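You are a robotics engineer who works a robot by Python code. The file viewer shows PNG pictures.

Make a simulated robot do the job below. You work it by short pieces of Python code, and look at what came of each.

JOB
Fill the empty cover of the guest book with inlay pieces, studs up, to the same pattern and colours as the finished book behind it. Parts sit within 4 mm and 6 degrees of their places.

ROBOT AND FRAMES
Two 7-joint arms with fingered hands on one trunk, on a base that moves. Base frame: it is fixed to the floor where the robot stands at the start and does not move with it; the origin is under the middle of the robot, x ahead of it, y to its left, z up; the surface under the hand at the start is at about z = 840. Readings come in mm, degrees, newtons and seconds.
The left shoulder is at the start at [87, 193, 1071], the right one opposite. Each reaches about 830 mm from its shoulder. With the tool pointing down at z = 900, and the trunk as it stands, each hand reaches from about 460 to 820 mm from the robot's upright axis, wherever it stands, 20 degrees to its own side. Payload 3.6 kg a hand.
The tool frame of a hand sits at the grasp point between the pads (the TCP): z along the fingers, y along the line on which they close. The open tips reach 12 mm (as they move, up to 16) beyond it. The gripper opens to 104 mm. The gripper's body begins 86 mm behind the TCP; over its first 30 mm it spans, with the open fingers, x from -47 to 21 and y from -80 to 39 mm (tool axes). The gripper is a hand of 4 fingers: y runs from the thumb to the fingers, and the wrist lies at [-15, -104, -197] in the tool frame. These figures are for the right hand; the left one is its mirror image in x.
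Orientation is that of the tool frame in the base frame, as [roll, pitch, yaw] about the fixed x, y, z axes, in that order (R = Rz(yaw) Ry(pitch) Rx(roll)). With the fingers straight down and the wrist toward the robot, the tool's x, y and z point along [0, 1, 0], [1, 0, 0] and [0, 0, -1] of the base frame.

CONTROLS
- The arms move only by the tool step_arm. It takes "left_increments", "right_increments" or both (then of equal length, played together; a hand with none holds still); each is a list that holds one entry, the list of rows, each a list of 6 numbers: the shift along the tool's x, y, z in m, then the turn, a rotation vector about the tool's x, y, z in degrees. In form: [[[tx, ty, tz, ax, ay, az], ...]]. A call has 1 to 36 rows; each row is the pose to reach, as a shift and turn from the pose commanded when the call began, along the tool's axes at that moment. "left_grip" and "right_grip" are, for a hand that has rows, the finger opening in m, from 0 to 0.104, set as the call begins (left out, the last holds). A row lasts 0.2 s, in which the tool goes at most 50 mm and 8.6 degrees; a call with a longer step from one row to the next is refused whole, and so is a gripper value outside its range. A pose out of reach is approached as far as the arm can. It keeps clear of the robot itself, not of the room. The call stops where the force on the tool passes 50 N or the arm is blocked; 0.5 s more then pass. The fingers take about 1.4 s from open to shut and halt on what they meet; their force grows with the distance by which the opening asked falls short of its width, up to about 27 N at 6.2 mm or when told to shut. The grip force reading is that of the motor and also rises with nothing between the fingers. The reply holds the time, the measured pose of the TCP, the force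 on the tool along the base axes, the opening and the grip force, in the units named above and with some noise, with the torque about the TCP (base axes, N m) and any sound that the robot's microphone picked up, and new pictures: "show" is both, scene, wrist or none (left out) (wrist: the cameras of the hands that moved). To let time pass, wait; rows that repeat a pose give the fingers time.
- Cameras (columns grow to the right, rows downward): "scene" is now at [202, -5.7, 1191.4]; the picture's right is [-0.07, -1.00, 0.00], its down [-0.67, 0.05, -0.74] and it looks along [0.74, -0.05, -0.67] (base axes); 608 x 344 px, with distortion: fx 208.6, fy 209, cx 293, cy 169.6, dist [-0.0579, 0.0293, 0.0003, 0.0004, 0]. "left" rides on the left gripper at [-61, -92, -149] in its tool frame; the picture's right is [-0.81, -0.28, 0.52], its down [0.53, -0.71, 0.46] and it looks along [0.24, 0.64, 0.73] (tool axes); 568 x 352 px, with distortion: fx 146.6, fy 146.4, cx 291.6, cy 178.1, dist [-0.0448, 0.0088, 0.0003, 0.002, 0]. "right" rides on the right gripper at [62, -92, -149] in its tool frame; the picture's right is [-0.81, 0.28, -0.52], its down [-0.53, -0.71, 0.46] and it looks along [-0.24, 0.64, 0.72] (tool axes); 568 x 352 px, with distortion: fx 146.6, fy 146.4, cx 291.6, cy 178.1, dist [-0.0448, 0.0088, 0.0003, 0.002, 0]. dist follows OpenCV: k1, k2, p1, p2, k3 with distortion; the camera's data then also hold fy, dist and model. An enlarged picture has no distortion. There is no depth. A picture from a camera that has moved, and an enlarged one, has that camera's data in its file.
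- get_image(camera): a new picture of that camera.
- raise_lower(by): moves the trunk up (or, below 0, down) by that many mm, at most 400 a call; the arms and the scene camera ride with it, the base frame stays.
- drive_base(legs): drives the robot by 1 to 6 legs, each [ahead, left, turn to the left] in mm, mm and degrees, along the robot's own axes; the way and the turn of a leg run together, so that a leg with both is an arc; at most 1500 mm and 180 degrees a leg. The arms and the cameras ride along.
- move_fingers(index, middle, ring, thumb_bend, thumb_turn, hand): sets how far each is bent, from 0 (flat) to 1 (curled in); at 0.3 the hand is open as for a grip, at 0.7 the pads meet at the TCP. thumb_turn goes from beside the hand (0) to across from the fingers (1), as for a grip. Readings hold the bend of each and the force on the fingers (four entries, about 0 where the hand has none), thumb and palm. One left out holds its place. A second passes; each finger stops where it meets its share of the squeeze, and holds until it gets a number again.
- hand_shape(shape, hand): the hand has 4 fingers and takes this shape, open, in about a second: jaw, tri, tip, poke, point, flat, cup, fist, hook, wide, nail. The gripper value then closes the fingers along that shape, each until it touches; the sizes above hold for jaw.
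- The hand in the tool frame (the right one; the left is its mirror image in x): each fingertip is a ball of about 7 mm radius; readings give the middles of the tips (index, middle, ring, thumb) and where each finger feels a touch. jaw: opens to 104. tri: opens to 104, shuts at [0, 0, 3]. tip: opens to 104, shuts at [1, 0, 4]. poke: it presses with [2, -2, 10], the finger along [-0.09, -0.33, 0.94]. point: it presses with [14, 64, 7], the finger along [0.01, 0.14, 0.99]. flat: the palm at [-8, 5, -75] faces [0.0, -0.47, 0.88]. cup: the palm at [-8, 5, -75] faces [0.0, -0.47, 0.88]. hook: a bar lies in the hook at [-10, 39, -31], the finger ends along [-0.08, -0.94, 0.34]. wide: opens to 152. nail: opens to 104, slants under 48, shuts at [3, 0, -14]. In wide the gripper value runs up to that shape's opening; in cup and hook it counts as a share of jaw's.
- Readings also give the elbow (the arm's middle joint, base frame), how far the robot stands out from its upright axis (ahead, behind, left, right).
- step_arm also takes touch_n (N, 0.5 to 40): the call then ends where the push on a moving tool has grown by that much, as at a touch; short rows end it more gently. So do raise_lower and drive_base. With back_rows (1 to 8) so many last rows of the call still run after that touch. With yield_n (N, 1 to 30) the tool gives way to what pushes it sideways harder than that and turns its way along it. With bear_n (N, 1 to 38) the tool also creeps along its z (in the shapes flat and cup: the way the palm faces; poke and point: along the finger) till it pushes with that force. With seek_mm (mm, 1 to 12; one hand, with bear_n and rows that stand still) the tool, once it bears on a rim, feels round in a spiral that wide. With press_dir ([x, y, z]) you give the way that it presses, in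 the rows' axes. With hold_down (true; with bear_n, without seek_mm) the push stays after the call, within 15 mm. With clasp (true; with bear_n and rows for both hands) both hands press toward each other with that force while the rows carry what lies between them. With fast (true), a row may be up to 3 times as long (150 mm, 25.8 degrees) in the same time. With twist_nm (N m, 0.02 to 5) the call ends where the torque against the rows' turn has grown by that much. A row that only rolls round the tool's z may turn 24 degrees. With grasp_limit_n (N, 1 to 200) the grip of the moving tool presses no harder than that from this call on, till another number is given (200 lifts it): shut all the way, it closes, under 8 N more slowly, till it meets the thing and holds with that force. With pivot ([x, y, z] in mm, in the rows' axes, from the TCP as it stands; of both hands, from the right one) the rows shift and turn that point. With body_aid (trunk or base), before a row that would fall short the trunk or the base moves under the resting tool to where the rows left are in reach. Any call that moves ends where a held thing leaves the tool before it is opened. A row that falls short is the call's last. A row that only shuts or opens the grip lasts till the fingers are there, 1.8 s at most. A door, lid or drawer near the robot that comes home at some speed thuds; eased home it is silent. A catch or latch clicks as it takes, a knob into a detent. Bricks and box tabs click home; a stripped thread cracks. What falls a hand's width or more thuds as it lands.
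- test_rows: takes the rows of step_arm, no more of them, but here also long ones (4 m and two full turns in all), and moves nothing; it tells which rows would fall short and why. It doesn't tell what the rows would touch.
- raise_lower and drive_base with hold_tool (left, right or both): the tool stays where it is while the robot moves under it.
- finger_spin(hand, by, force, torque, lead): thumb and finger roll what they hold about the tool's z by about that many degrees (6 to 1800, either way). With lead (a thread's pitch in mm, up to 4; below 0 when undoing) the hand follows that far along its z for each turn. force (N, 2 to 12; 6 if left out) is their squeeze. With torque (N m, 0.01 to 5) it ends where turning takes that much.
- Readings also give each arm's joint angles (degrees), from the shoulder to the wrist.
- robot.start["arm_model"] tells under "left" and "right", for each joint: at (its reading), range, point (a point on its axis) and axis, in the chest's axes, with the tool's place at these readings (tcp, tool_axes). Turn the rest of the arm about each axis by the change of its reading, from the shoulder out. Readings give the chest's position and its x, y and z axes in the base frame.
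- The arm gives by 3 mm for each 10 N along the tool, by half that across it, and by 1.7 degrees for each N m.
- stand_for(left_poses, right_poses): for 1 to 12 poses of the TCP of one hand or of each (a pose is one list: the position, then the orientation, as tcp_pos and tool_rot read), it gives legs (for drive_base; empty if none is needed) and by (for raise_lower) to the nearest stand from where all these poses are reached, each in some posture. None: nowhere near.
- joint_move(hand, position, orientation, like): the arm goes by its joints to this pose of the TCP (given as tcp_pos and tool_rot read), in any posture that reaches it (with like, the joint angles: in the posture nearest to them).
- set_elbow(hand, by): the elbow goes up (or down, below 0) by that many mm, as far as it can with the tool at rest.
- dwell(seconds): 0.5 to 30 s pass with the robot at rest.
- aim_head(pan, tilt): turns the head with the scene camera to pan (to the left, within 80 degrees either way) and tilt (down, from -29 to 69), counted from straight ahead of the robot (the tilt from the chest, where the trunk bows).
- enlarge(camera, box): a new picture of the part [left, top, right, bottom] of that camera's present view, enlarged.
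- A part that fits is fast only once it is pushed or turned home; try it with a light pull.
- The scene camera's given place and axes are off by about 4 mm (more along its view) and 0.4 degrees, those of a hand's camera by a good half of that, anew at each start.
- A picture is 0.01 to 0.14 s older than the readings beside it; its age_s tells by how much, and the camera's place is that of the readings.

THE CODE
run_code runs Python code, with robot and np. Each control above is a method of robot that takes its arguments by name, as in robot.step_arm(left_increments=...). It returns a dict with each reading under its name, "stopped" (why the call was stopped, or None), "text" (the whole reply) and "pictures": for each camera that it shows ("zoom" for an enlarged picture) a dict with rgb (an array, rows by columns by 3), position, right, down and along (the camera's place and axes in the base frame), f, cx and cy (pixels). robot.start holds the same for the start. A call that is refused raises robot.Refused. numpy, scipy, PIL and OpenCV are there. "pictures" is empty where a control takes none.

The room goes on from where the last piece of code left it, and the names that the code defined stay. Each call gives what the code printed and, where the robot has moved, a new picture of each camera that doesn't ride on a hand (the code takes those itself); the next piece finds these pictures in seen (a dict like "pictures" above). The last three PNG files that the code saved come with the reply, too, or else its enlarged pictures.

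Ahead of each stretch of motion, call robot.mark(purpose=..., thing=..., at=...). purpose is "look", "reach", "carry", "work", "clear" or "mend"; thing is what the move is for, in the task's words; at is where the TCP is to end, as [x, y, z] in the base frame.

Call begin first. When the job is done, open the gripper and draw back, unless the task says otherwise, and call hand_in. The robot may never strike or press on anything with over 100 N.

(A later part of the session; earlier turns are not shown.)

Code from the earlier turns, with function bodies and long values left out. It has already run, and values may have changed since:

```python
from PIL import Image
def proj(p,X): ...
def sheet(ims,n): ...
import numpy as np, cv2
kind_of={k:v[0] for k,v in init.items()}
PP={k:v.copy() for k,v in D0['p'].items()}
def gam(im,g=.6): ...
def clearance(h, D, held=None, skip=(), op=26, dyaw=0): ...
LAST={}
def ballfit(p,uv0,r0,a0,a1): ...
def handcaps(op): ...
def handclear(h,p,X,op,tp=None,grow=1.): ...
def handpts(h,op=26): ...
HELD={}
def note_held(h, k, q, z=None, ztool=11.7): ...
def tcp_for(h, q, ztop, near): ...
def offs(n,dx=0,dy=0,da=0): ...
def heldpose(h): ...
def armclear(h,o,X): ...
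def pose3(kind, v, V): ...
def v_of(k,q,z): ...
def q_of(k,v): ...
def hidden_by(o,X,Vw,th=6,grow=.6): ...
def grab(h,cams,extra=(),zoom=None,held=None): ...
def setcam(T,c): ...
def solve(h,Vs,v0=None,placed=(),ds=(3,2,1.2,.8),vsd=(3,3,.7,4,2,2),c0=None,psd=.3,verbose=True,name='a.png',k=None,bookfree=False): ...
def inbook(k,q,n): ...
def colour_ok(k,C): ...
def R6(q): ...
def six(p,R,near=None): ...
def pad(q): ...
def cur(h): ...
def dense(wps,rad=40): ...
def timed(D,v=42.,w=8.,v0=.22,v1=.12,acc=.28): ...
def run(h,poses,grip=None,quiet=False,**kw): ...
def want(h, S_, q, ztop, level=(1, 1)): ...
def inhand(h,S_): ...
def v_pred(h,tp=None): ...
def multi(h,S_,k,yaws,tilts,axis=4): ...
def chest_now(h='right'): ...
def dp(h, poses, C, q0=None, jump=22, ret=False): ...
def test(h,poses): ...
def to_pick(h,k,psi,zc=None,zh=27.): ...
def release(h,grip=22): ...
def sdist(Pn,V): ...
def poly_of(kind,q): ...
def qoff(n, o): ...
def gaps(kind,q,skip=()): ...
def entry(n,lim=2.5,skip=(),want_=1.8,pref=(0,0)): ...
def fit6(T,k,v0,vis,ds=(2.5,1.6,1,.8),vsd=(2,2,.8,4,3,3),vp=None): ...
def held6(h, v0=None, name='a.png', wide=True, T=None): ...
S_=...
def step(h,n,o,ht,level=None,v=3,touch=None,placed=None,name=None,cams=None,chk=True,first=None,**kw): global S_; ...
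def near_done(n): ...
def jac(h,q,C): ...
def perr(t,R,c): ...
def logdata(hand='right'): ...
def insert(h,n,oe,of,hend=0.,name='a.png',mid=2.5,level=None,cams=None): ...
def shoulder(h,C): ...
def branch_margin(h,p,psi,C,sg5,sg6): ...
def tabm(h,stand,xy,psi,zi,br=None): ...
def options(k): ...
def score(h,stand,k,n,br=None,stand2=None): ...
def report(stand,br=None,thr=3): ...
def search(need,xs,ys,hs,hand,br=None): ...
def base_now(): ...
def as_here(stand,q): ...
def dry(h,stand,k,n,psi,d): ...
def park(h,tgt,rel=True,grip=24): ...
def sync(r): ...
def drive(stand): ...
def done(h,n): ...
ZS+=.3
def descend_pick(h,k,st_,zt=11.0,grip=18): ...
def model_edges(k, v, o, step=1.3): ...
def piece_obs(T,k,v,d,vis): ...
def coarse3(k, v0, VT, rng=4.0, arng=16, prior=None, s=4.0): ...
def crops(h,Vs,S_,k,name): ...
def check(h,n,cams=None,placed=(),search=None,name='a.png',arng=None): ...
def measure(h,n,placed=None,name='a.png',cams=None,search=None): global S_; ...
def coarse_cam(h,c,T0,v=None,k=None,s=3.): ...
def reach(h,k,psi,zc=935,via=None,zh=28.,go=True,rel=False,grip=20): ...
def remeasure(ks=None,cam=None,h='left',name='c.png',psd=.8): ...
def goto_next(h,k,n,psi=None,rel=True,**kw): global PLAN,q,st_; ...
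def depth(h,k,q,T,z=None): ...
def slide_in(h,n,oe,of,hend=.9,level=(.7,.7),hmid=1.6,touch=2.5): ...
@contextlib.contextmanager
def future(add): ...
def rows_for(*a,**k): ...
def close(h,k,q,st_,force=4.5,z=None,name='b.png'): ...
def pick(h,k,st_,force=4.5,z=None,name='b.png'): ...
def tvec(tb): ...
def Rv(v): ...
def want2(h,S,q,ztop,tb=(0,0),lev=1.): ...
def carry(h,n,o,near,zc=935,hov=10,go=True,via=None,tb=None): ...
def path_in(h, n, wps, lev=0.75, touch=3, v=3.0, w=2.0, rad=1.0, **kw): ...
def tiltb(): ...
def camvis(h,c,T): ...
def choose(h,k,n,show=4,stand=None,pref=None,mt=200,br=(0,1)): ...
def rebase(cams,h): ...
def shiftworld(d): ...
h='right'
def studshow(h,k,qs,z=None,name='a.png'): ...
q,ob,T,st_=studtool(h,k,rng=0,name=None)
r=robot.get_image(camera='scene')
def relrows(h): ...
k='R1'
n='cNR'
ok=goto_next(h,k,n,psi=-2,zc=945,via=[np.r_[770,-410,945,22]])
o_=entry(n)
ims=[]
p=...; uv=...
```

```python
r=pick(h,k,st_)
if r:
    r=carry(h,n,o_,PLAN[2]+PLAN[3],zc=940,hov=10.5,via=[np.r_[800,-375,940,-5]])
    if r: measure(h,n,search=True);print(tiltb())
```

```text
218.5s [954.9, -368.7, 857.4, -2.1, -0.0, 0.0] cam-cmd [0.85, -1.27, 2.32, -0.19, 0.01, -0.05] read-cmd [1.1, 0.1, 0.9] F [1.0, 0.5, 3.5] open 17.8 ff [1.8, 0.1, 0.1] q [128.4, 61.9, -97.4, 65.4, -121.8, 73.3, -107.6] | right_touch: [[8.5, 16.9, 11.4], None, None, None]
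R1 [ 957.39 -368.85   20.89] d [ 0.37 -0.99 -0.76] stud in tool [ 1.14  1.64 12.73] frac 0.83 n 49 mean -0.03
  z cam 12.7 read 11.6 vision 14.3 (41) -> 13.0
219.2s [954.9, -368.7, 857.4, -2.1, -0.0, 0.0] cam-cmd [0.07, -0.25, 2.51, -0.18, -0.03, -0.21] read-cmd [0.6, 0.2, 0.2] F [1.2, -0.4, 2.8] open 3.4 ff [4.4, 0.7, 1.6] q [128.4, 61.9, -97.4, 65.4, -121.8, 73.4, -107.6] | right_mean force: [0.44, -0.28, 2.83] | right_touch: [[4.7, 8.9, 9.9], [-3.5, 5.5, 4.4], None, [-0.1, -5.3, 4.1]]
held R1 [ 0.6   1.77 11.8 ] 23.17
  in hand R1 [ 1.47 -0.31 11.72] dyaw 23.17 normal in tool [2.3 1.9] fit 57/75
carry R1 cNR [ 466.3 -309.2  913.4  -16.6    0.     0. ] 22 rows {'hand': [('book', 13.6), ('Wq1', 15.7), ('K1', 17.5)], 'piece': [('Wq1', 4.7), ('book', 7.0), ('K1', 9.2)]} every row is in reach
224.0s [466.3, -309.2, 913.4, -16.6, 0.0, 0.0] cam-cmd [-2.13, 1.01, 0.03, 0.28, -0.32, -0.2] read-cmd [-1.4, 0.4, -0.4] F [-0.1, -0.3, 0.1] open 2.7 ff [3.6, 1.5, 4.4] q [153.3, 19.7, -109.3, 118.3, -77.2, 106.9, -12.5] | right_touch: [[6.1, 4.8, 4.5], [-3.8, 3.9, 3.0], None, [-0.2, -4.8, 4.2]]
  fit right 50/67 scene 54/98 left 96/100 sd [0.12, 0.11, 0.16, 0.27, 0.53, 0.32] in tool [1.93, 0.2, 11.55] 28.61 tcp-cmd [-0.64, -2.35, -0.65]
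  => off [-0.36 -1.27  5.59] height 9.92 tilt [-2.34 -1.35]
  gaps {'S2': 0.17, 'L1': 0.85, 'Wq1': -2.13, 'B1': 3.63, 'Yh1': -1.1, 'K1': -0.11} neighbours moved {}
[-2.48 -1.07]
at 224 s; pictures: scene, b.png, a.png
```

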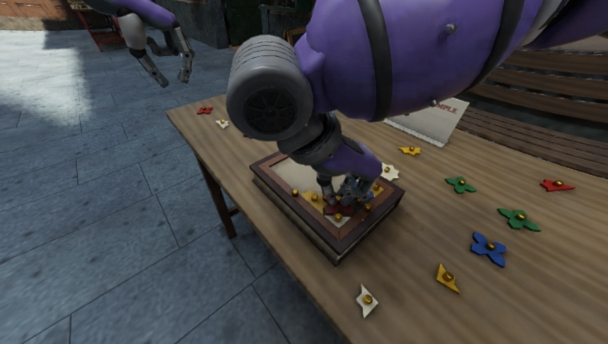

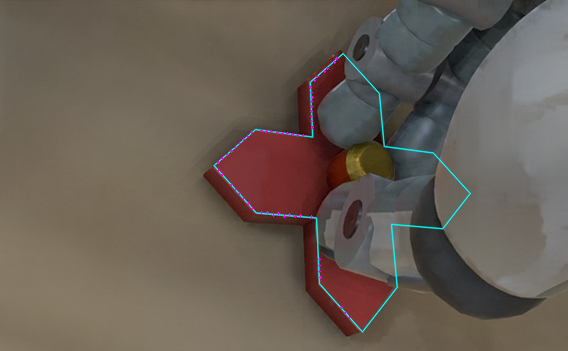

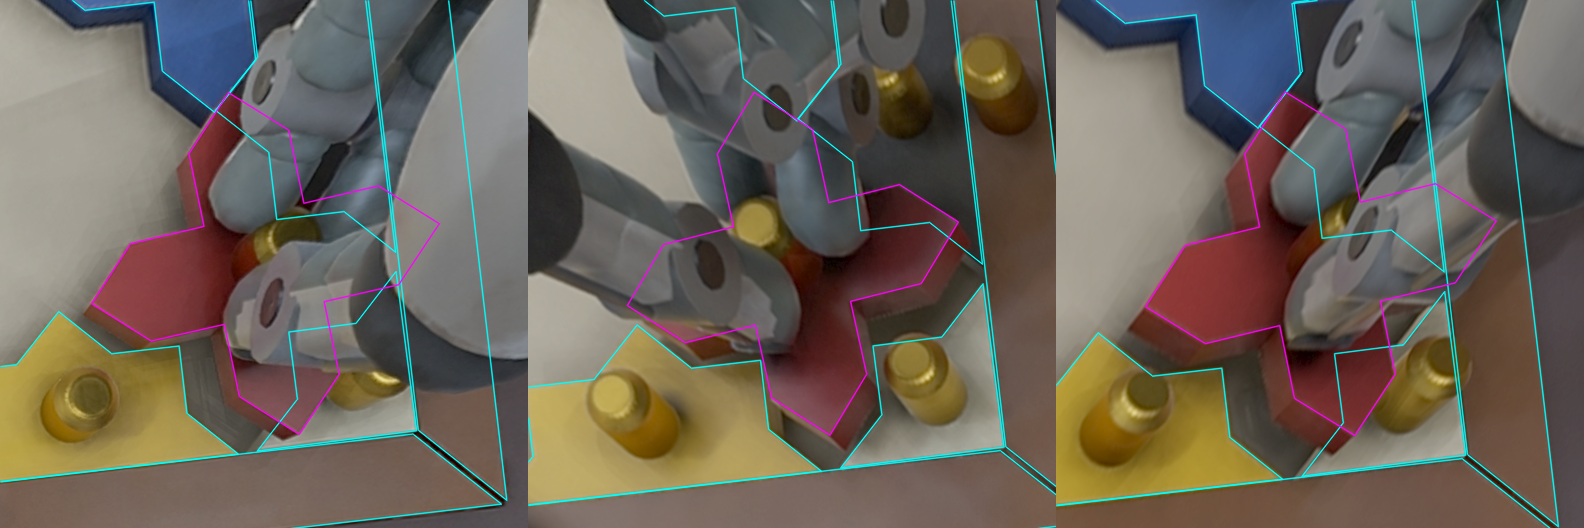

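```python
def mingap(h): k=HELD[h]['k'];return min(gaps(kind_of[k],q_of(k,S_['v'])).values())
def dropin(h,n,oe,of,need=.55,tries=3,hend=1.,lev=.8,**kw):
    for i in range(tries):
        ht=S_['v'][2]-ZS;tl=np.hypot(*S_['v'][4:])
        if ht<8.2 and mingap(h)>need+.05*tl: break
        t0=.55*tl*(1-lev);path_in(h,n,([(*oe,max(7.4+t0,ht-1.5))] if ht>9 else [])+[(*oe,(7.4 if i==0 else 6.9)+t0)],lev=lev if tl>1.2 else 0,v=2.,w=2.,touch=2.5,rad=.6,**kw);print('   tilt',tiltb())
    if mingap(h)<=need-.2: print('NOT LOWERED');return False
    o=S_['off'];m=(o+np.asarray(oe))/2
    path_in(h,n,[(*m,4.2),(*((m+of)/2),2.6),(*of,hend)],lev=0. if np.hypot(*S_['v'][4:])<2 else .6,v=1.8,w=1.5,touch=3,rad=.6,**kw);print('   tilt',tiltb())
    return S_['v'][2]-ZS<2.6
ok=dropin(h,n,o_,np.array([-.9,-1.,0]));print(ok)
```

```text
move [0.75, 1.5, -2.28, -5.59, 1.99, 0.85] 5 rows
225.3s [466.3, -307.5, 911.0, -22.1, 1.9, 0.8] cam-cmd [0.11, 0.48, 0.09, 0.16, -0.13, -0.06] read-cmd [2.3, 0.2, -1.0] F [-0.9, 0.3, -0.5] open 3.1 ff [3.1, 0.6, 3.0] q [152.9, 20.7, -109.4, 117.5, -76.0, 106.1, -7.9] | right_touch: [[5.5, 5.4, 3.9], [-3.5, 4.3, 4.5], None, [0.2, -5.3, 4.6]]
  fit right 56/65 scene 62/100 left 105/116 sd [0.1, 0.1, 0.15, 0.24, 0.44, 0.34] in tool [2.17, -0.33, 11.48] 29.33 tcp-cmd [0.97, -2.93, -0.87]
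  => off [1.78 0.17 0.79] height 7.57 tilt [0.59 3.76]
  gaps {'S2': 1.46, 'L1': 2.83, 'Wq1': 1.13, 'B1': 1.18, 'Yh1': 2.04, 'K1': 0.52} neighbours moved {}
   tilt [1.02 3.66]
  move [-1.84, 0.26, -0.27, -0.74, -0.51, -3.02] 3 rows
226.3s [464.4, -307.2, 910.8, -22.8, 1.4, -2.2] cam-cmd [1.06, -1.29, 0.91, -0.13, -0.25, 0.13] read-cmd [2.5, -0.3, 0.4] F [-0.3, 0.2, -0.7] open 3.3 ff [3.0, 0.8, 2.9] q [153.0, 18.3, -110.1, 116.7, -75.4, 107.7, -5.7] | right_touch: [[4.6, 4.6, 3.6], [-4.1, 3.4, 4.3], None, [0.9, -5.0, 4.2]]
  fit right 76/86 scene 51/81 left 106/116 sd [0.1, 0.1, 0.14, 0.21, 0.41, 0.3] in tool [1.82, -0.08, 11.71] 28.14 tcp-cmd [1.7, -3.79, 0.01]
  => off [ 1.23 -0.91 -1.46] height 7.96 tilt [0.92 1.56]
  gaps {'S2': 0.39, 'L1': 2.29, 'Wq1': 0.51, 'B1': 1.11, 'Yh1': 2.38, 'K1': -0.2} neighbours moved {}
   tilt [1.09 1.44]
  move [-1.0, 1.39, -0.87, 1.49, -0.64, -1.23] 2 rows
227.0s [463.4, -305.8, 909.9, -21.4, 0.8, -3.4] cam-cmd [0.64, -0.1, 0.27, -0.3, 0.08, 0.03] read-cmd [2.3, -1.1, -2.1] F [0.5, -0.3, 0.0] open 3.3 ff [3.0, 0.9, 3.0] q [152.9, 16.9, -110.4, 116.7, -76.1, 108.2, -5.8] | right_touch: [[4.4, 4.5, 4.5], [-4.5, 3.7, 3.6], None, [1.1, -4.8, 3.7]]
  fit right 61/76 scene 57/78 left 99/110 sd [0.11, 0.11, 0.15, 0.23, 0.44, 0.34] in tool [1.84, -0.03, 11.74] 28.09 tcp-cmd [0.96, -3.91, -0.87]
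  => off [-0.04  0.45 -0.24] height 6.21 tilt [0.11 0.17]
  gaps {'S2': 1.74, 'L1': 1.01, 'Wq1': 0.88, 'B1': 2.35, 'Yh1': 1.41, 'K1': 1.64} neighbours moved {}
   tilt [0.13 0.16]
  move [-0.68, -1.55, -5.21, 0.24, 0.01, 0.0] 5 rows
228.5s [462.7, -307.4, 904.7, -21.1, 0.8, -3.4] cam-cmd [0.13, -0.63, -0.01, -0.06, 0.14, -0.03] read-cmd [1.1, 0.8, -1.1] F [0.2, -0.6, -0.9] open 3.0 ff [4.2, 2.3, 3.5] q [152.3, 16.9, -110.7, 117.3, -76.8, 107.7, -5.5] | right_touch: [[5.0, 4.4, 4.1], [-4.5, 3.3, 4.0], None, [0.7, -5.6, 4.1]]
  fit right 45/48 scene 23/43 left 67/76 sd [0.14, 0.13, 0.2, 0.23, 0.55, 0.41] in tool [1.71, -0.1, 11.94] 28.21 tcp-cmd [1.19, -3.18, -0.79]
  => off [-0.72 -0.35  0.37] height 0.88 tilt [-1.37 -1.87]
  gaps {'S2': 0.93, 'L1': 0.33, 'Wq1': 0.43, 'B1': 2.79, 'Yh1': 0.54, 'K1': 1.05} neighbours moved {}
   tilt [-1.58 -1.71]
True
at 229 s; pictures: scene, a.png
```

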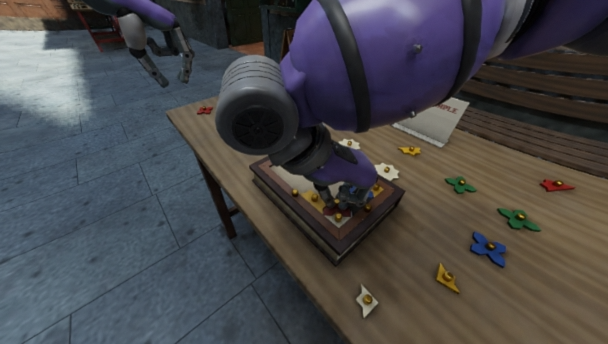

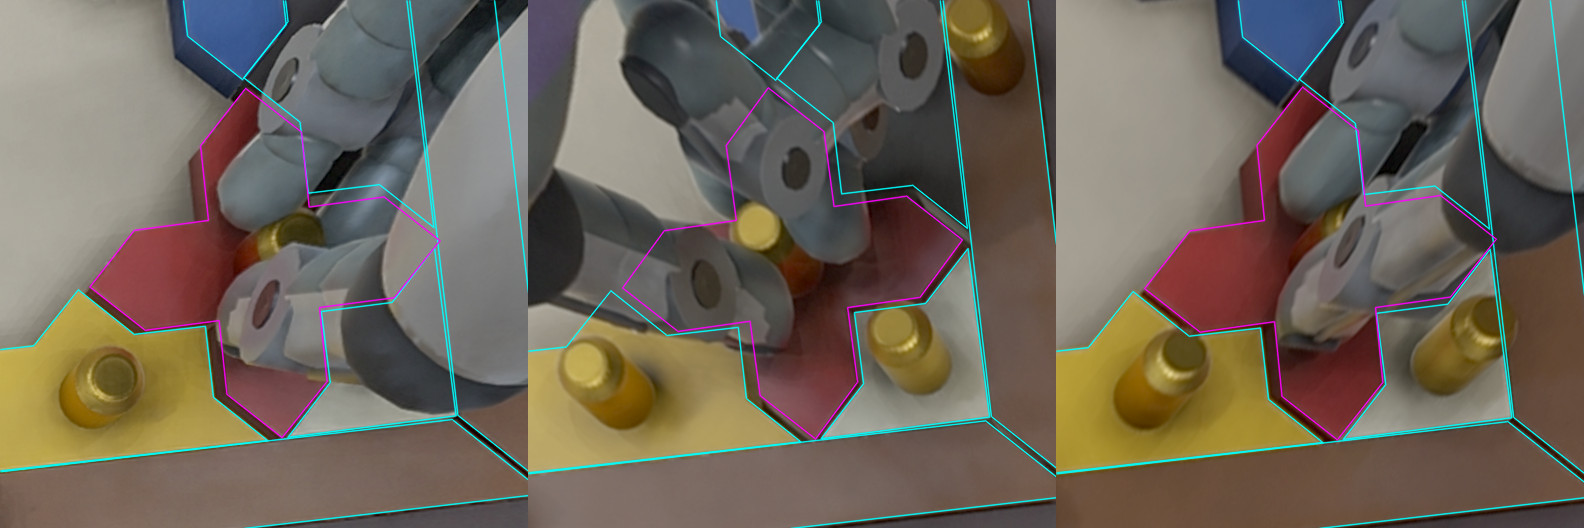

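```python
done(h,n);k='St2';n='sR'
for o in[(0.2,17,0),(0.2,15,0),(.2,8,0),(.2,-1.2,0)]: print(o,{a:round(float(b),2) for a,b in gaps('star',qoff(n,o)).items()})
a,d=choose(h,k,n,show=4);print(dry(h,base_now(),k,n,a,d))
fut={k:n}
for k_,n_ in[('G1','cFM'),('G2','cNM'),('Yh2','hFL'),('St1','sL')]:
    with future(fut): a_,d_=choose(h,k_,n_,show=2,pref=10)
    fut[k_]=n_
```

```text
(0.2, 17, 0) {'wall': 48.84, 'B1': 4.52, 'R1': 4.35}
(0.2, 15, 0) {'wall': 48.84, 'B1': 3.11, 'R1': 2.92}
(0.2, 8, 0) {'wall': 48.84, 'B1': 1.44, 'Wh1': 6.91, 'Yh1': 5.95, 'R1': 1.64}
(0.2, -1.2, 0) {'wall': 47.84, 'B1': 0.21, 'Wh1': 1.96, 'Yh1': 3.17, 'K1': 1.41, 'R1': -0.39}
   St2 sR score 51.7 psi -25 turn -4 margin 11 ('book', 19.6) ('B1', 8.9)
   St2 sR score 51.7 psi -30 turn -4 margin 11 ('book', 21.6) ('B1', 9.5)
   St2 sR score 51.1 psi -35 turn -4 margin 11 ('book', 23.9) ('B1', 10.0)
   St2 sR score 50.5 psi -40 turn -4 margin 10 ('book', 26.4) ('B1', 9.2)
every row is in reach
   G1 cFM score 55.9 psi 10 turn 77 margin 20 ('G2', 81.4) ('Wh1', 13.9)
   G1 cFM score 55.8 psi 20 turn -13 margin 16 ('G2', 83.4) ('L2', 7.7)
   G2 cNM score 50.9 psi -15 turn 2 margin 11 ('B2', 62.0) ('L1', 7.0)
   G2 cNM score 50.4 psi 10 turn 92 margin 13 ('B2', 61.8) ('Yh1', 11.7)
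   Yh2 hFL score 55.5 psi 55 turn -49 margin 18 ('sign', 39.6) ('L2', 10.3)
   Yh2 hFL score 55.3 psi 60 turn -49 margin 19 ('sign', 39.5) ('L2', 12.0)
   St1 sL score 57.7 psi 5 turn 23 margin 18 ('book', 29.5) ('G2', 11.0)
   St1 sL score 57.6 psi 0 turn 23 margin 18 ('book', 29.8) ('Yh2', 11.4)
at 229 s; pictures: scene
```

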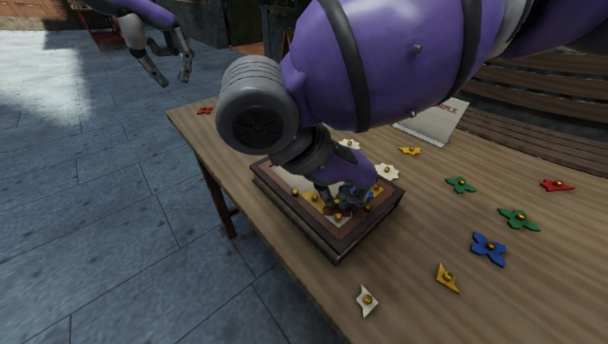

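```python
ok=goto_next(h,k,n,psi=-25,zc=938,grip=17);print(ok,PLAN)
```

```text
St2 sR score 51.7 psi -25 turn -4 margin 11 ('book', 19.6) ('B1', 8.9)
   St2 sR score 51.7 psi -30 turn -4 margin 11 ('book', 21.6) ('B1', 9.5)
   St2 sR score 51.1 psi -35 turn -4 margin 11 ('book', 23.9) ('B1', 10.0)
reach St2 13 rows [('R1', 10.9), ('Yh1', 13.5), ('K1', 14.3)] every row is in reach
232.4s [661.4, -276.6, 875.0, -25.0, 0.0, 0.0] cam-cmd [0.5, -0.8, 0.8, -0.13, -0.03, -0.1] read-cmd [0.9, -0.6, -1.3] F [-0.2, -0.6, 0.9] open 16.5 ff [0.0, 0.0, 0.0] q [148.1, 36.4, -120.6, 98.2, -96.5, 101.2, -38.7]
St2 [ 660.84 -273.89   10.39] d [-0.52  2.76  0.14] stud in tool [ 2.78 -2.49 28.79] frac 0.97 n 90 mean 0.12
  placed: far [0.7, -0.2, -0.1]; right [-0.0, -0.6, -0.0]; near [-0.3, 0.1, 0.0]; qFR [1.0, -1.0, -0.3]; qNR [-0.5, -0.7, 0.8]; cFR [1.2, -0.8, 0.2]; hFR [1.0, -0.1, 0.0]; hNR [-0.8, 1.5, -0.0]; hR [1.9, -0.7, 0.4]; left [0.2, 0.0, 0.3]; cNR [-0.8, -0.0, 0.4]
True ('St2', 'sR', -25, -4)
at 232 s; pictures: scene, b.png, c.png
```

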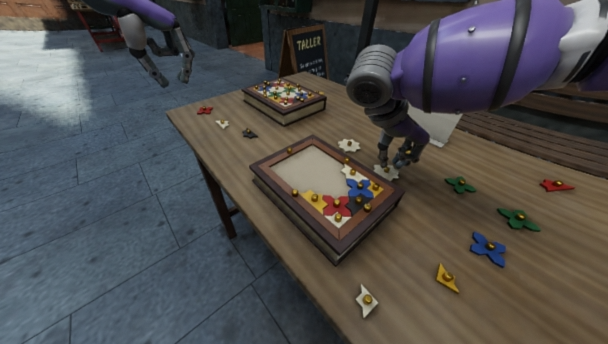

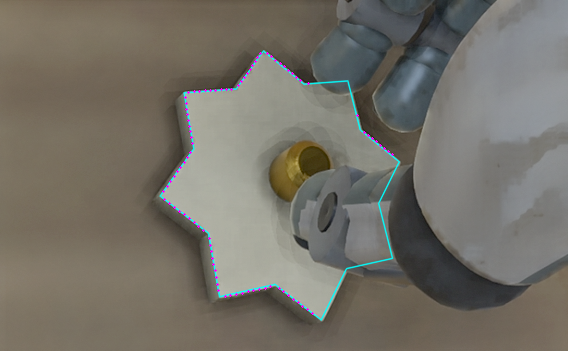

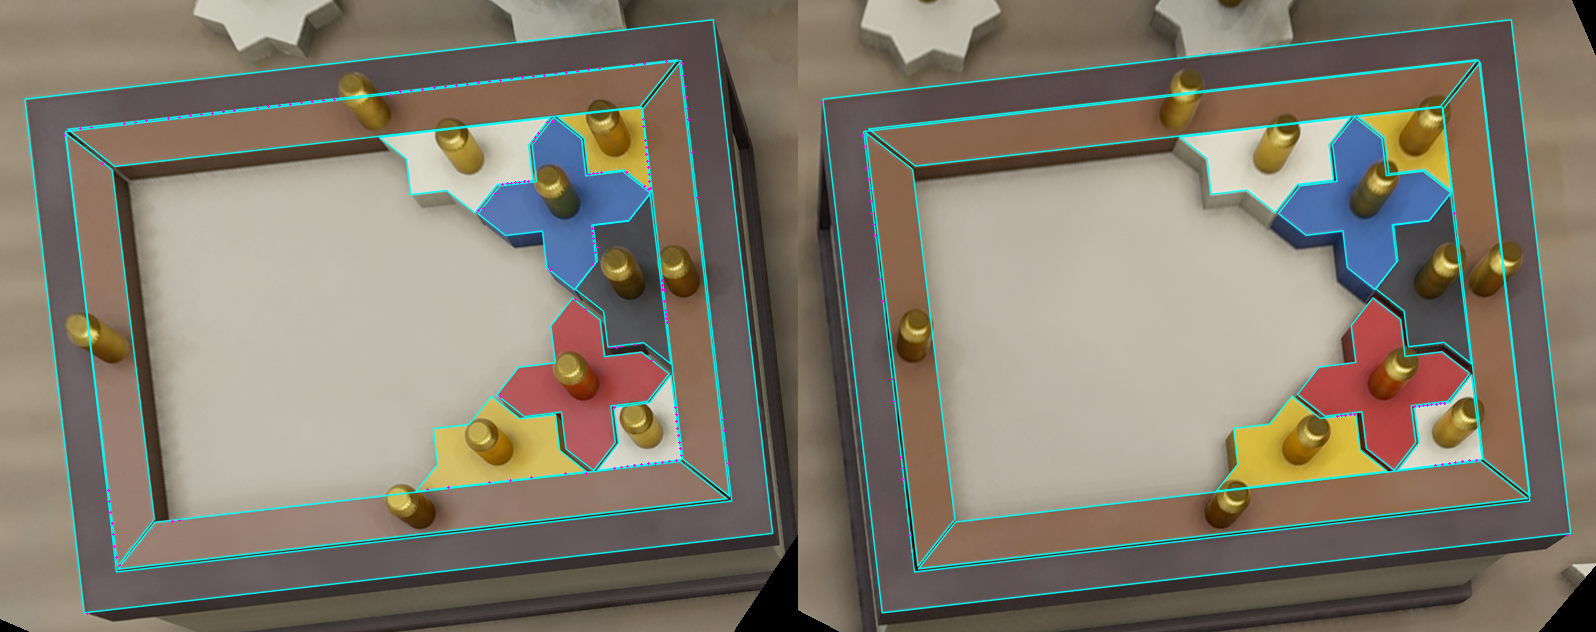

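```python
r=pick(h,k,st_)
if r:
    o_=np.array([.2,15.,0]);r=carry(h,n,o_,PLAN[2]+PLAN[3],zc=938,hov=10)
    if r: measure(h,n,search=True);print(tiltb())
```

```text
233.9s [659.2, -273.3, 858.7, -25.1, -0.0, -0.0] cam-cmd [1.41, 0.92, 1.65, -0.04, -0.08, -0.12] read-cmd [3.0, -0.3, -0.5] F [-0.1, 0.4, 0.0] open 17.2 ff [0.1, 0.0, 0.6] q [146.1, 35.5, -120.8, 97.3, -97.4, 100.0, -37.7] | right_touch: [None, None, None, [4.0, -19.6, 11.8]]
St2 [ 661.41 -273.39   10.45] d [0.58 0.5  0.06] stud in tool [-0.59  1.1  13.35] frac 0.90 n 57 mean 0.05
  z cam 13.3 read 11.5 vision 11.2 (56) -> 12.4
235.0s [659.2, -273.3, 858.7, -25.1, -0.0, -0.0] cam-cmd [1.27, 0.84, 1.82, -0.03, -0.08, -0.1] read-cmd [2.8, -0.4, -0.3] F [0.0, -0.2, 1.3] open 0.5 ff [1.7, 3.8, 5.5] q [146.1, 35.5, -120.8, 97.4, -97.4, 99.9, -37.7] | right_mean force: [-0.1, -0.02, 1.25] | right_touch: [[4.0, 5.5, 4.2], [-6.2, 7.0, 5.1], None, [-0.4, -4.1, 3.6]]
held St2 [ 0.23  0.22 11.8 ] 35.54
  in hand St2 [-0.49  1.69 11.69] dyaw 34.33 normal in tool [ 0.  -0.2] fit 39/40
carry St2 sR [ 491.2 -256.7  912.9  -27.7    0.     0. ] 13 rows {'hand': [('book', 11.0), ('Wh1', 25.2), ('B1', 27.8)], 'piece': [('book', 4.4), ('Wh1', 18.5), ('L2', 18.6)]} every row is in reach
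238.0s [491.2, -256.7, 912.9, -27.7, 0.0, 0.0] cam-cmd [1.46, -0.7, 1.23, 0.06, -0.33, 0.06] read-cmd [1.0, -0.2, -1.0] F [0.3, -0.7, 0.3] open 2.1 ff [2.5, 4.1, 4.4] q [152.5, 15.4, -114.6, 100.5, -75.5, 106.2, -16.5] | right_touch: [[4.6, 5.4, 3.2], [-4.9, 7.1, 4.1], None, [-0.7, -4.4, 4.0]]
  fit right 60/67 scene 106/131 left 131/134 sd [0.11, 0.07, 0.11, 0.19, 0.27, 0.23] in tool [-0.49, 1.56, 11.35] 32.49 tcp-cmd [0.67, -2.57, -1.05]
  => off [ 0.94 12.16 -1.86] height 9.34 tilt [-0.62  0.13]
  gaps {'B1': 1.44, 'R1': 1.81} neighbours moved {}
[-0.6  0.2]
at 238 s; pictures: scene, b.png, a.png
```

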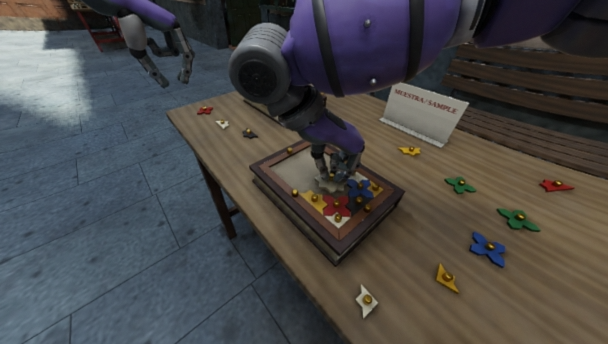

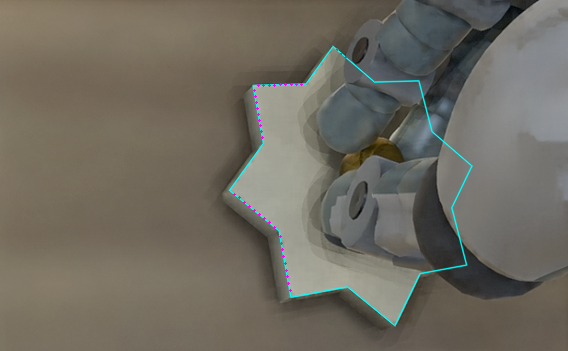

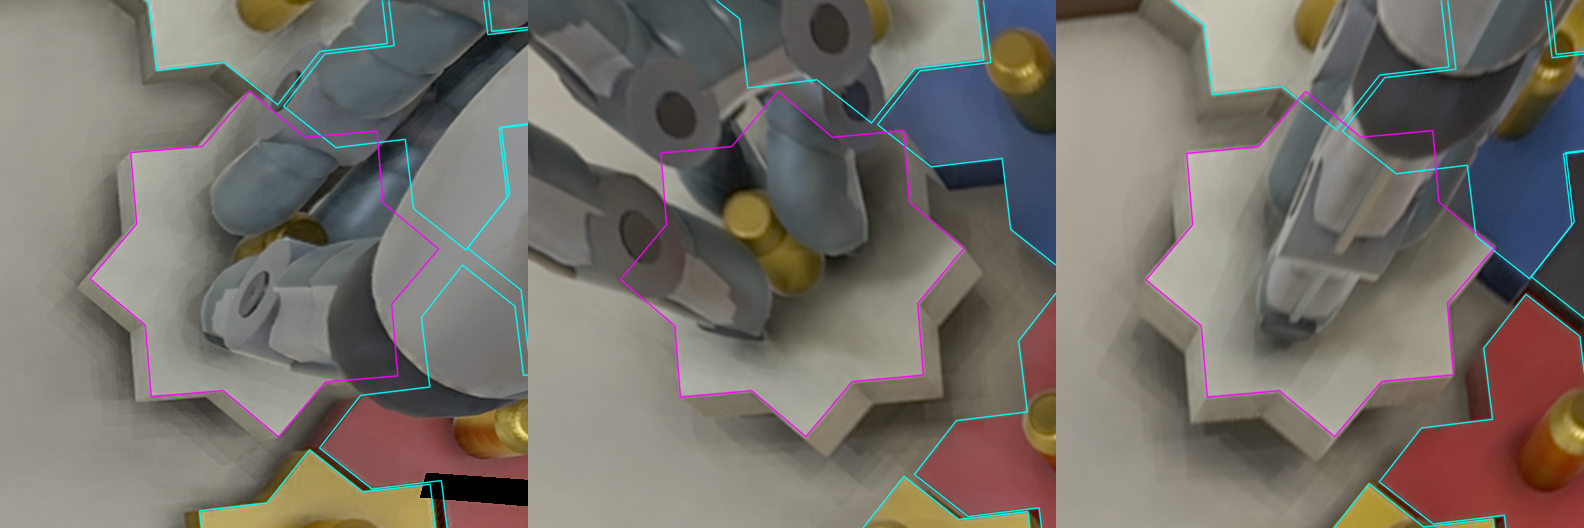

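```python
path_in(h,n,[(.4,13.8,-.3,7.3),(.3,13.8,0,3.2),(.2,11,0,2.2),(.1,-1.2,0,1.3)],lev=0,v=3.2);print(tiltb())
```

```text
move [0.66, -13.4, -8.04, 1.86, 0.0, 0.02] 8 rows
240.1s [492.4, -270.3, 904.9, -25.9, -0.1, 0.0] cam-cmd [1.47, 0.59, 1.6, 0.2, -0.12, -0.05] read-cmd [0.6, 0.8, 0.0] F [0.4, 0.1, -0.5] open 2.1 ff [2.4, 4.0, 4.4] q [152.5, 17.4, -114.7, 105.3, -76.7, 105.2, -15.3] | right_touch: [[4.0, 5.0, 3.6], [-5.0, 7.8, 3.9], None, [0.2, -4.5, 4.5]]
  fit right 36/36 scene 59/81 left 100/100 sd [0.11, 0.09, 0.14, 0.22, 0.3, 0.29] in tool [-0.41, 1.51, 11.55] 32.29 tcp-cmd [0.42, -2.73, -0.55]
  => off [-0.15 -1.21 -0.09] height 1.61 tilt [-0.53  0.1 ]
  gaps {'B1': 0.18, 'Wh1': 2.3, 'Yh1': 2.91, 'K1': 1.66, 'R1': -0.73} neighbours moved {'R1': [0.0, -0.7, -0.7]}
[-0.52  0.16]
at 240 s; pictures: scene, a.png
```

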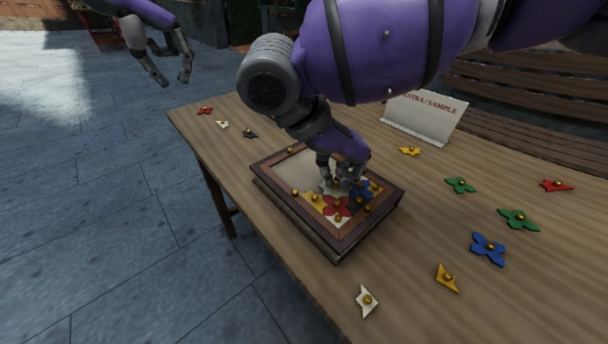

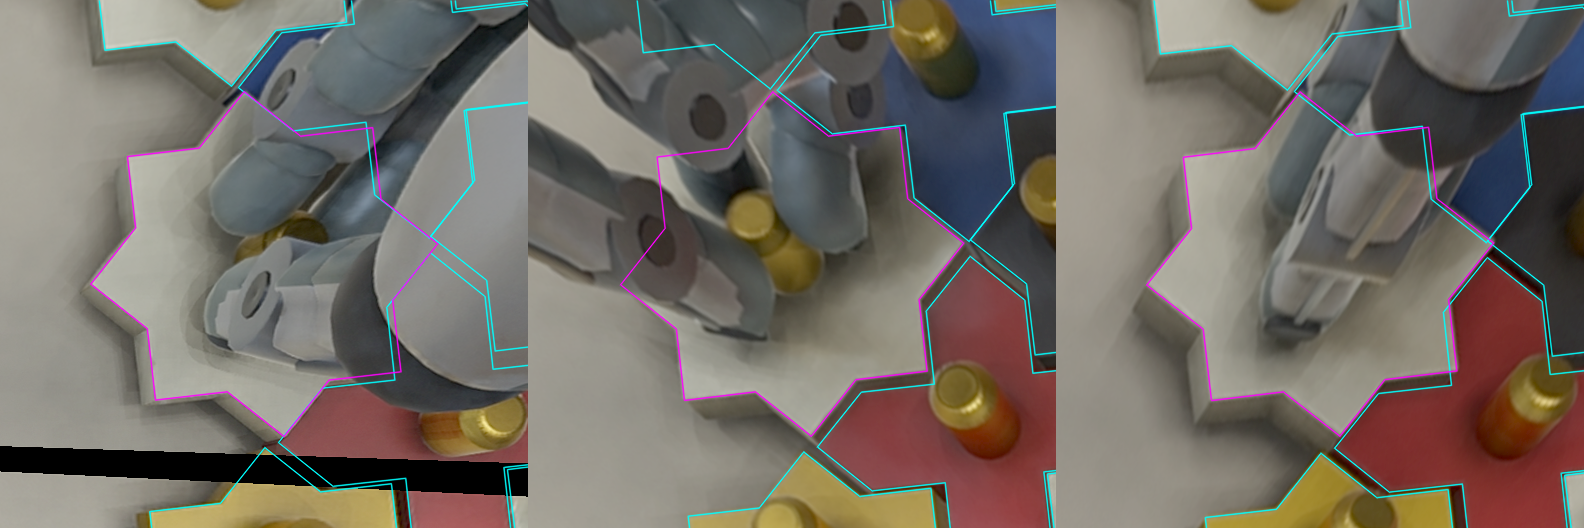

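```python
done(h,n);PP['R1']=S_['p']['R1'].copy();k='G1';n='cFM'
ok=goto_next(h,k,n,psi=20,zc=938);PLAN=(k,n,20,-13);print(ok,PLAN)
for o in[(0.3,17,0),(0.3,15,0),(.3,8,0),(.4,-1.,0)]: print(o,{a:round(float(b),2) for a,b in gaps('cross',qoff(n,o)).items()})
```

```text
G1 cFM score 54.9 psi 5 turn 77 margin 19 ('G2', 79.0) ('St2', 13.5)
   G1 cFM score 54.7 psi 10 turn 77 margin 20 ('G2', 81.4) ('Wh1', 13.9)
   G1 cFM score 54.6 psi 0 turn 77 margin 18 ('G2', 76.6) ('St2', 11.9)
reach G1 16 rows [('St2', 10.2), ('book', 16.0), ('B1', 17.6)] every row is in reach
244.8s [769.0, -398.5, 875.0, 20.0, 0.0, 0.0] cam-cmd [-1.49, -2.21, 0.27, -0.11, 0.17, 0.05] read-cmd [0.3, -0.4, 0.1] F [0.7, -0.2, -0.5] open 16.8 ff [0.0, 0.0, 0.0] q [141.6, 82.7, -106.3, 119.8, -124.3, 81.8, -99.6]
G1 [ 767.04 -396.71   19.96] d [-1.96  1.75 -0.04] stud in tool [ 3.8   0.91 28.28] frac 0.99 n 96 mean 0.03
  placed: far [0.7, -0.3, -0.1]; right [-0.0, -0.6, -0.0]; near [-0.3, 0.0, 0.0]; qFR [1.0, -1.0, -0.3]; qNR [-0.7, -0.8, 0.2]; cFR [1.2, -1.0, 0.3]; hFR [1.0, -0.1, 0.1]; hNR [-0.8, 1.5, -0.0]; hR [1.9, -0.6, 0.2]; left [0.3, 0.0, 0.3]; cNR [-0.7, -1.0, -0.6]; sR [-0.4, -0.9, 1.2] moved [-0.3, 0.4, 1.3]
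True ('G1', 'cFM', 20, -13)
(0.3, 17, 0) {'wall': 16.74, 'L2': 1.14, 'Wh1': 3.95, 'St2': 4.51}
(0.3, 15, 0) {'wall': 16.74, 'L2': 1.14, 'Wh1': 2.54, 'St2': 3.09}
(0.3, 8, 0) {'wall': 16.74, 'L2': 1.13, 'Wh1': 1.28, 'St2': 1.71}
(0.4, -1.0, 0) {'wall': 16.64, 'L2': 1.02, 'B1': 1.08, 'Wh1': -0.28, 'St2': 0.0}
at 245 s; pictures: scene, b.png, c.png
```

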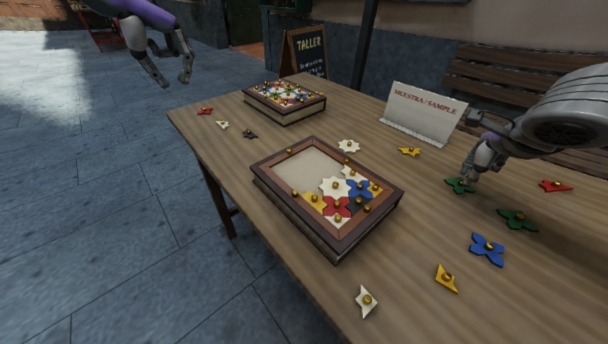

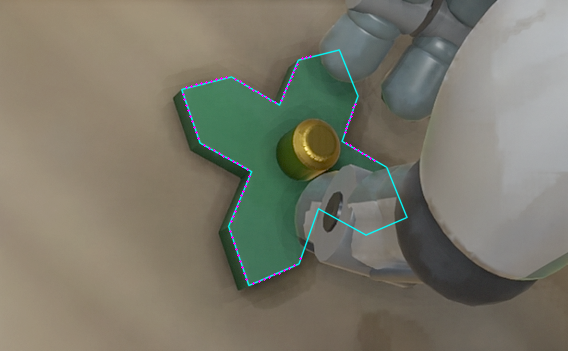

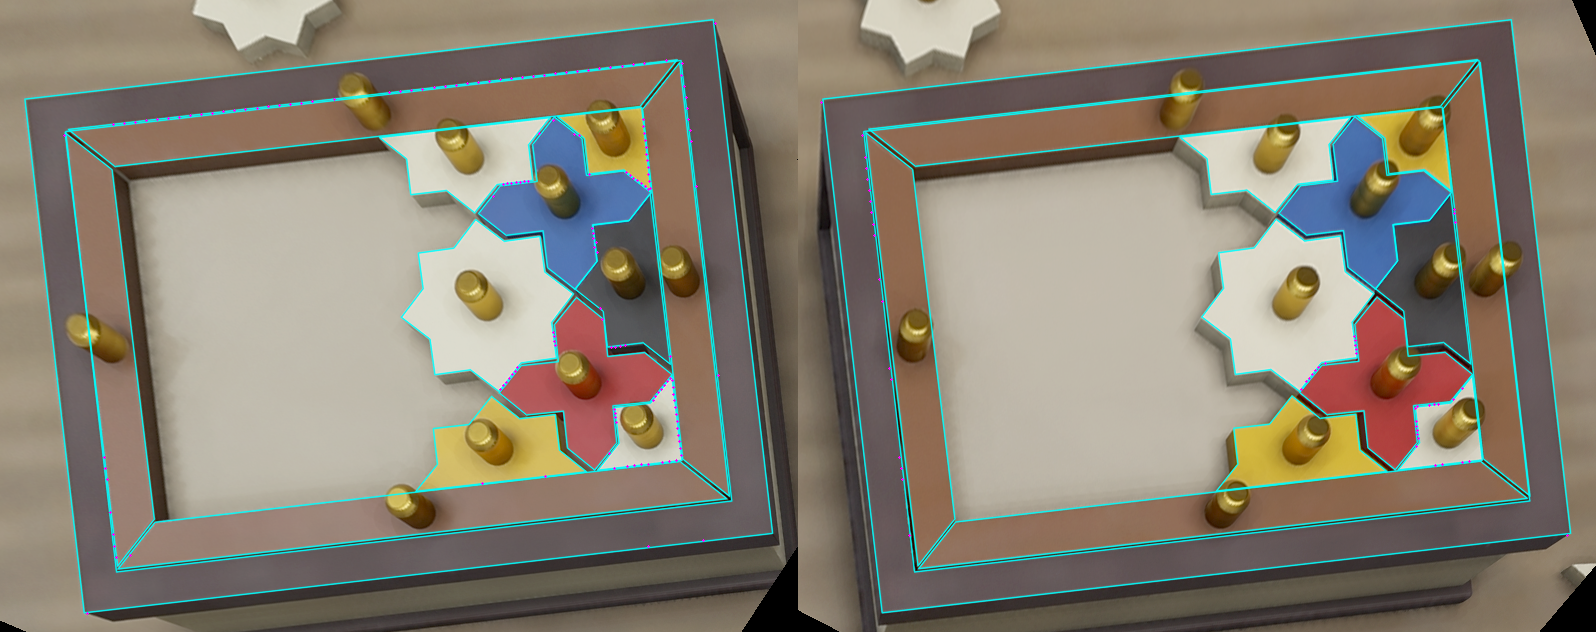

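```python
r=pick(h,k,st_)
if r:
    o_=np.array([-1.8,19.,0]);r=carry(h,n,o_,PLAN[2]+PLAN[3],zc=938,hov=10.5)
    if r: measure(h,n,search=True);print(tiltb())
```

```text
246.8s [767.2, -396.0, 858.6, 20.0, 0.1, 0.0] cam-cmd [0.18, 0.03, 0.85, -0.1, 0.08, 0.03] read-cmd [0.5, 1.1, -0.6] F [0.4, 1.0, -0.6] open 18.4 ff [0.1, 0.0, 0.0] q [139.3, 81.8, -107.1, 119.5, -126.1, 80.1, -97.4] | stopped in row 6 (right hand): the force on the tool changed by as much as was asked; the commanded pose now lies on the row's line, as far along as the tool got
G1 [ 769.09 -396.78   20.12] d [ 2.05 -0.07  0.16] stud in tool [-1.37  1.31 13.09] frac 0.94 n 59 mean 0.00
  z cam 13.1 read 11.9 vision 10.8 (49) -> 12.3
247.7s [767.2, -396.0, 859.2, 20.0, 0.1, 0.0] cam-cmd [0.11, 0.2, 1.16, -0.09, 0.1, 0.02] read-cmd [0.4, 1.2, -0.3] F [0.1, 0.5, -0.7] open 2.6 ff [0.6, 0.4, 0.7] q [139.3, 81.8, -107.1, 119.5, -126.1, 80.1, -97.4] | right_mean force: [-0.14, 0.08, 0.59] | right_touch: [[4.2, 3.8, 4.4], [-5.0, 6.2, 3.5], None, [-1.2, -4.9, 5.2]]
held G1 [-0.92  0.4  11.8 ] 0.23
  in hand G1 [-0.95  0.5  11.54] dyaw -1.44 normal in tool [-0.6 -0.4] fit 47/57
DOUBTFUL GRIP
at 248 s; pictures: scene, b.png
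```

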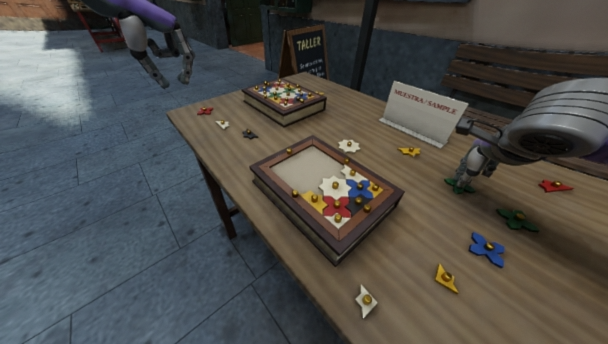

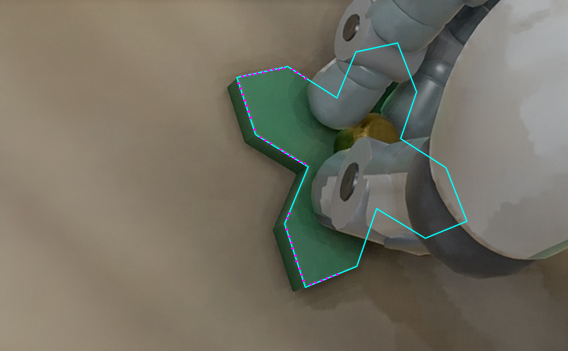

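```python
r=robot.dwell(seconds=.5);print({a:r[h+'_'+a] for a in('opening','gripper_force','finger forces','touch','fingertips') if h+'_'+a in r})
```

```text
{'opening': 2.8, 'gripper_force': 3.9, 'finger forces': [1.5, 3.0, 0.0, 0.0, 3.3, 0.1], 'touch': [[3.7, 3.1, 4.1], [-5.1, 7.2, 3.5], None, [-0.9, -4.0, 4.2]], 'fingertips': [[8.5, 6.1, 4.1], [-8.1, 11.4, 3.5], [-25.3, -7.0, -60.4], [-0.8, -9.4, 3.3]]}
at 248 s; pictures: scene
```

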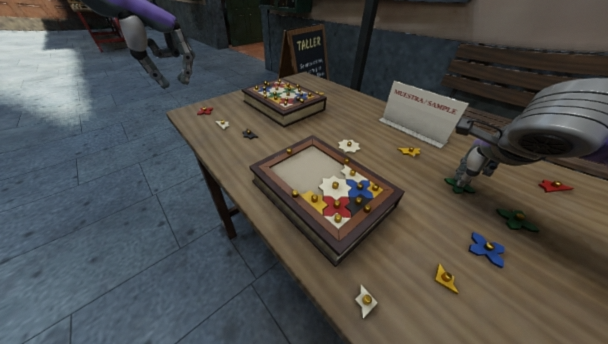

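```python
o_=np.array([-1.8,19.,0]);r=carry(h,n,o_,PLAN[2]+PLAN[3],zc=938,hov=10.5)
if r: measure(h,n,search=True);print(tiltb())
```

```text
carry G1 cFM [ 517.5 -217.8  913.2    8.     0.     0. ] 17 rows {'hand': [('book', 13.5), ('L2', 22.4), ('Wh1', 27.1)], 'piece': [('book', 6.9), ('L2', 16.2), ('Wh1', 18.5)]} every row is in reach
252.1s [517.5, -217.8, 913.2, 8.0, 0.0, 0.0] cam-cmd [-0.85, -0.08, -1.34, 0.12, 0.18, 0.21] read-cmd [-1.2, -0.4, -0.7] F [0.1, 0.1, -1.0] open 2.1 ff [0.7, 3.3, 3.2] q [147.2, 23.9, -108.3, 107.2, -100.3, 100.5, -48.8] | right_touch: [[3.1, 4.5, 3.8], [-7.1, 6.8, 4.0], None, [-1.7, -3.5, 4.1]]
  fit right 69/74 scene 81/102 left 86/102 sd [0.12, 0.1, 0.15, 0.3, 0.44, 0.32] in tool [-1.59, 1.12, 11.51] -4.01 tcp-cmd [0.85, -1.75, -0.6]
  => off [-0.97 16.55 -2.49] height 9.49 tilt [0.43 1.33]
  gaps {'L2': 2.44, 'Wh1': 4.96, 'St2': 2.74} neighbours moved {}
[0.57 1.27]
at 252 s; pictures: scene, a.png
```

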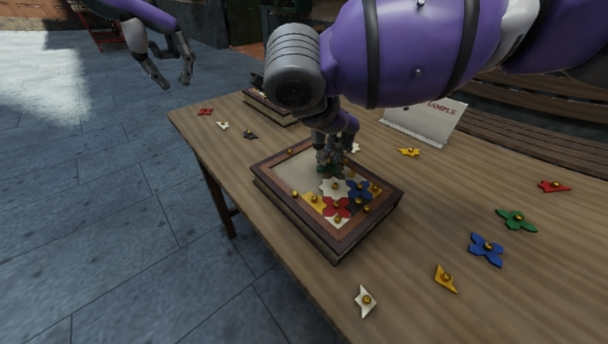

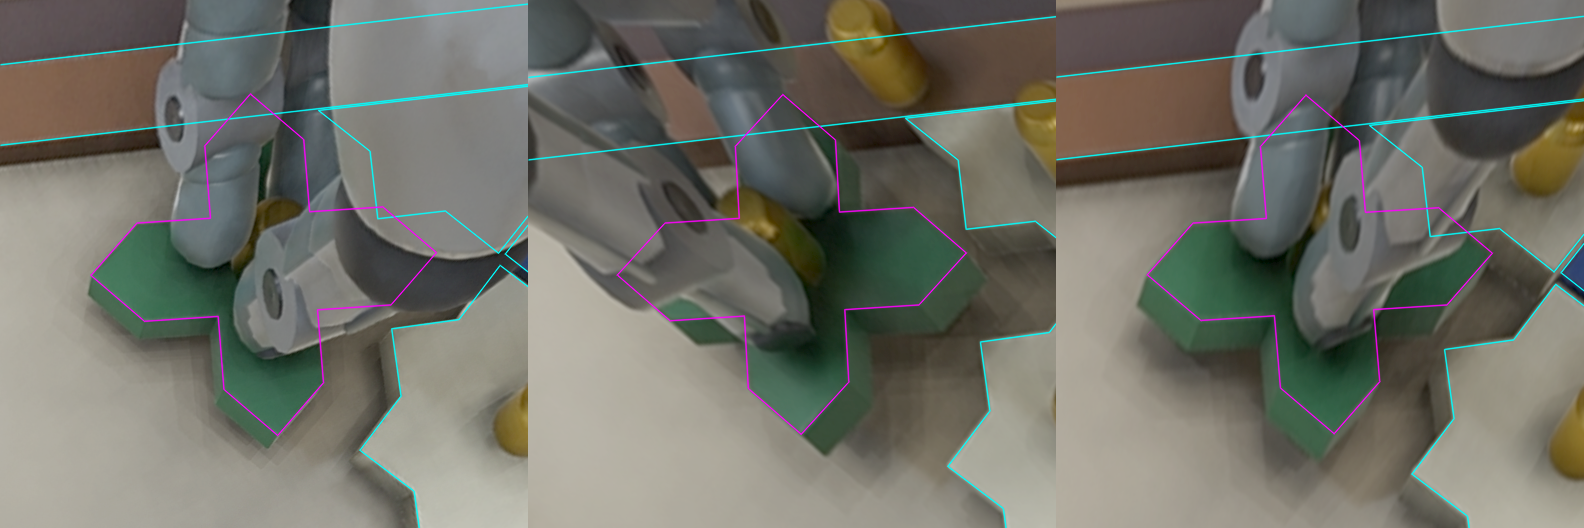

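```python
path_in(h,n,[(-1.1,16.6,-1,7.),(-1.1,16.4,0,3.2),(.1,13,0,2.2),(.4,-1.1,0,1.3)],lev=0,v=3.2);print(tiltb())
```

```text
move [3.32, -17.44, -8.19, 2.49, 0.06, -0.01] 9 rows
254.4s [520.4, -235.4, 904.6, 10.5, 0.1, 0.0] cam-cmd [0.37, 0.51, 1.05, -0.13, 0.16, -0.02] read-cmd [1.3, -1.0, -0.1] F [0.3, -0.2, 1.1] open 3.9 ff [0.7, 3.3, 3.4] q [147.2, 27.3, -108.8, 112.7, -102.0, 99.8, -48.5] | right_touch: [[3.9, 3.7, 4.2], [-6.1, 6.6, 4.0], None, [-1.8, -4.2, 4.6]]
  fit right 37/38 scene 51/63 left 51/53 sd [0.17, 0.14, 0.21, 0.38, 0.52, 0.4] in tool [-1.56, 1.3, 11.85] -4.79 tcp-cmd [1.49, -2.02, 0.83]
  => off [ 1.18 -1.41 -0.93] height 2.40 tilt [0.27 1.94]
  gaps {'L2': 0.24, 'B1': 0.6, 'Wh1': -1.05, 'St2': -0.21} neighbours moved {}
[0.49 1.89]
at 254 s; pictures: scene, a.png
```

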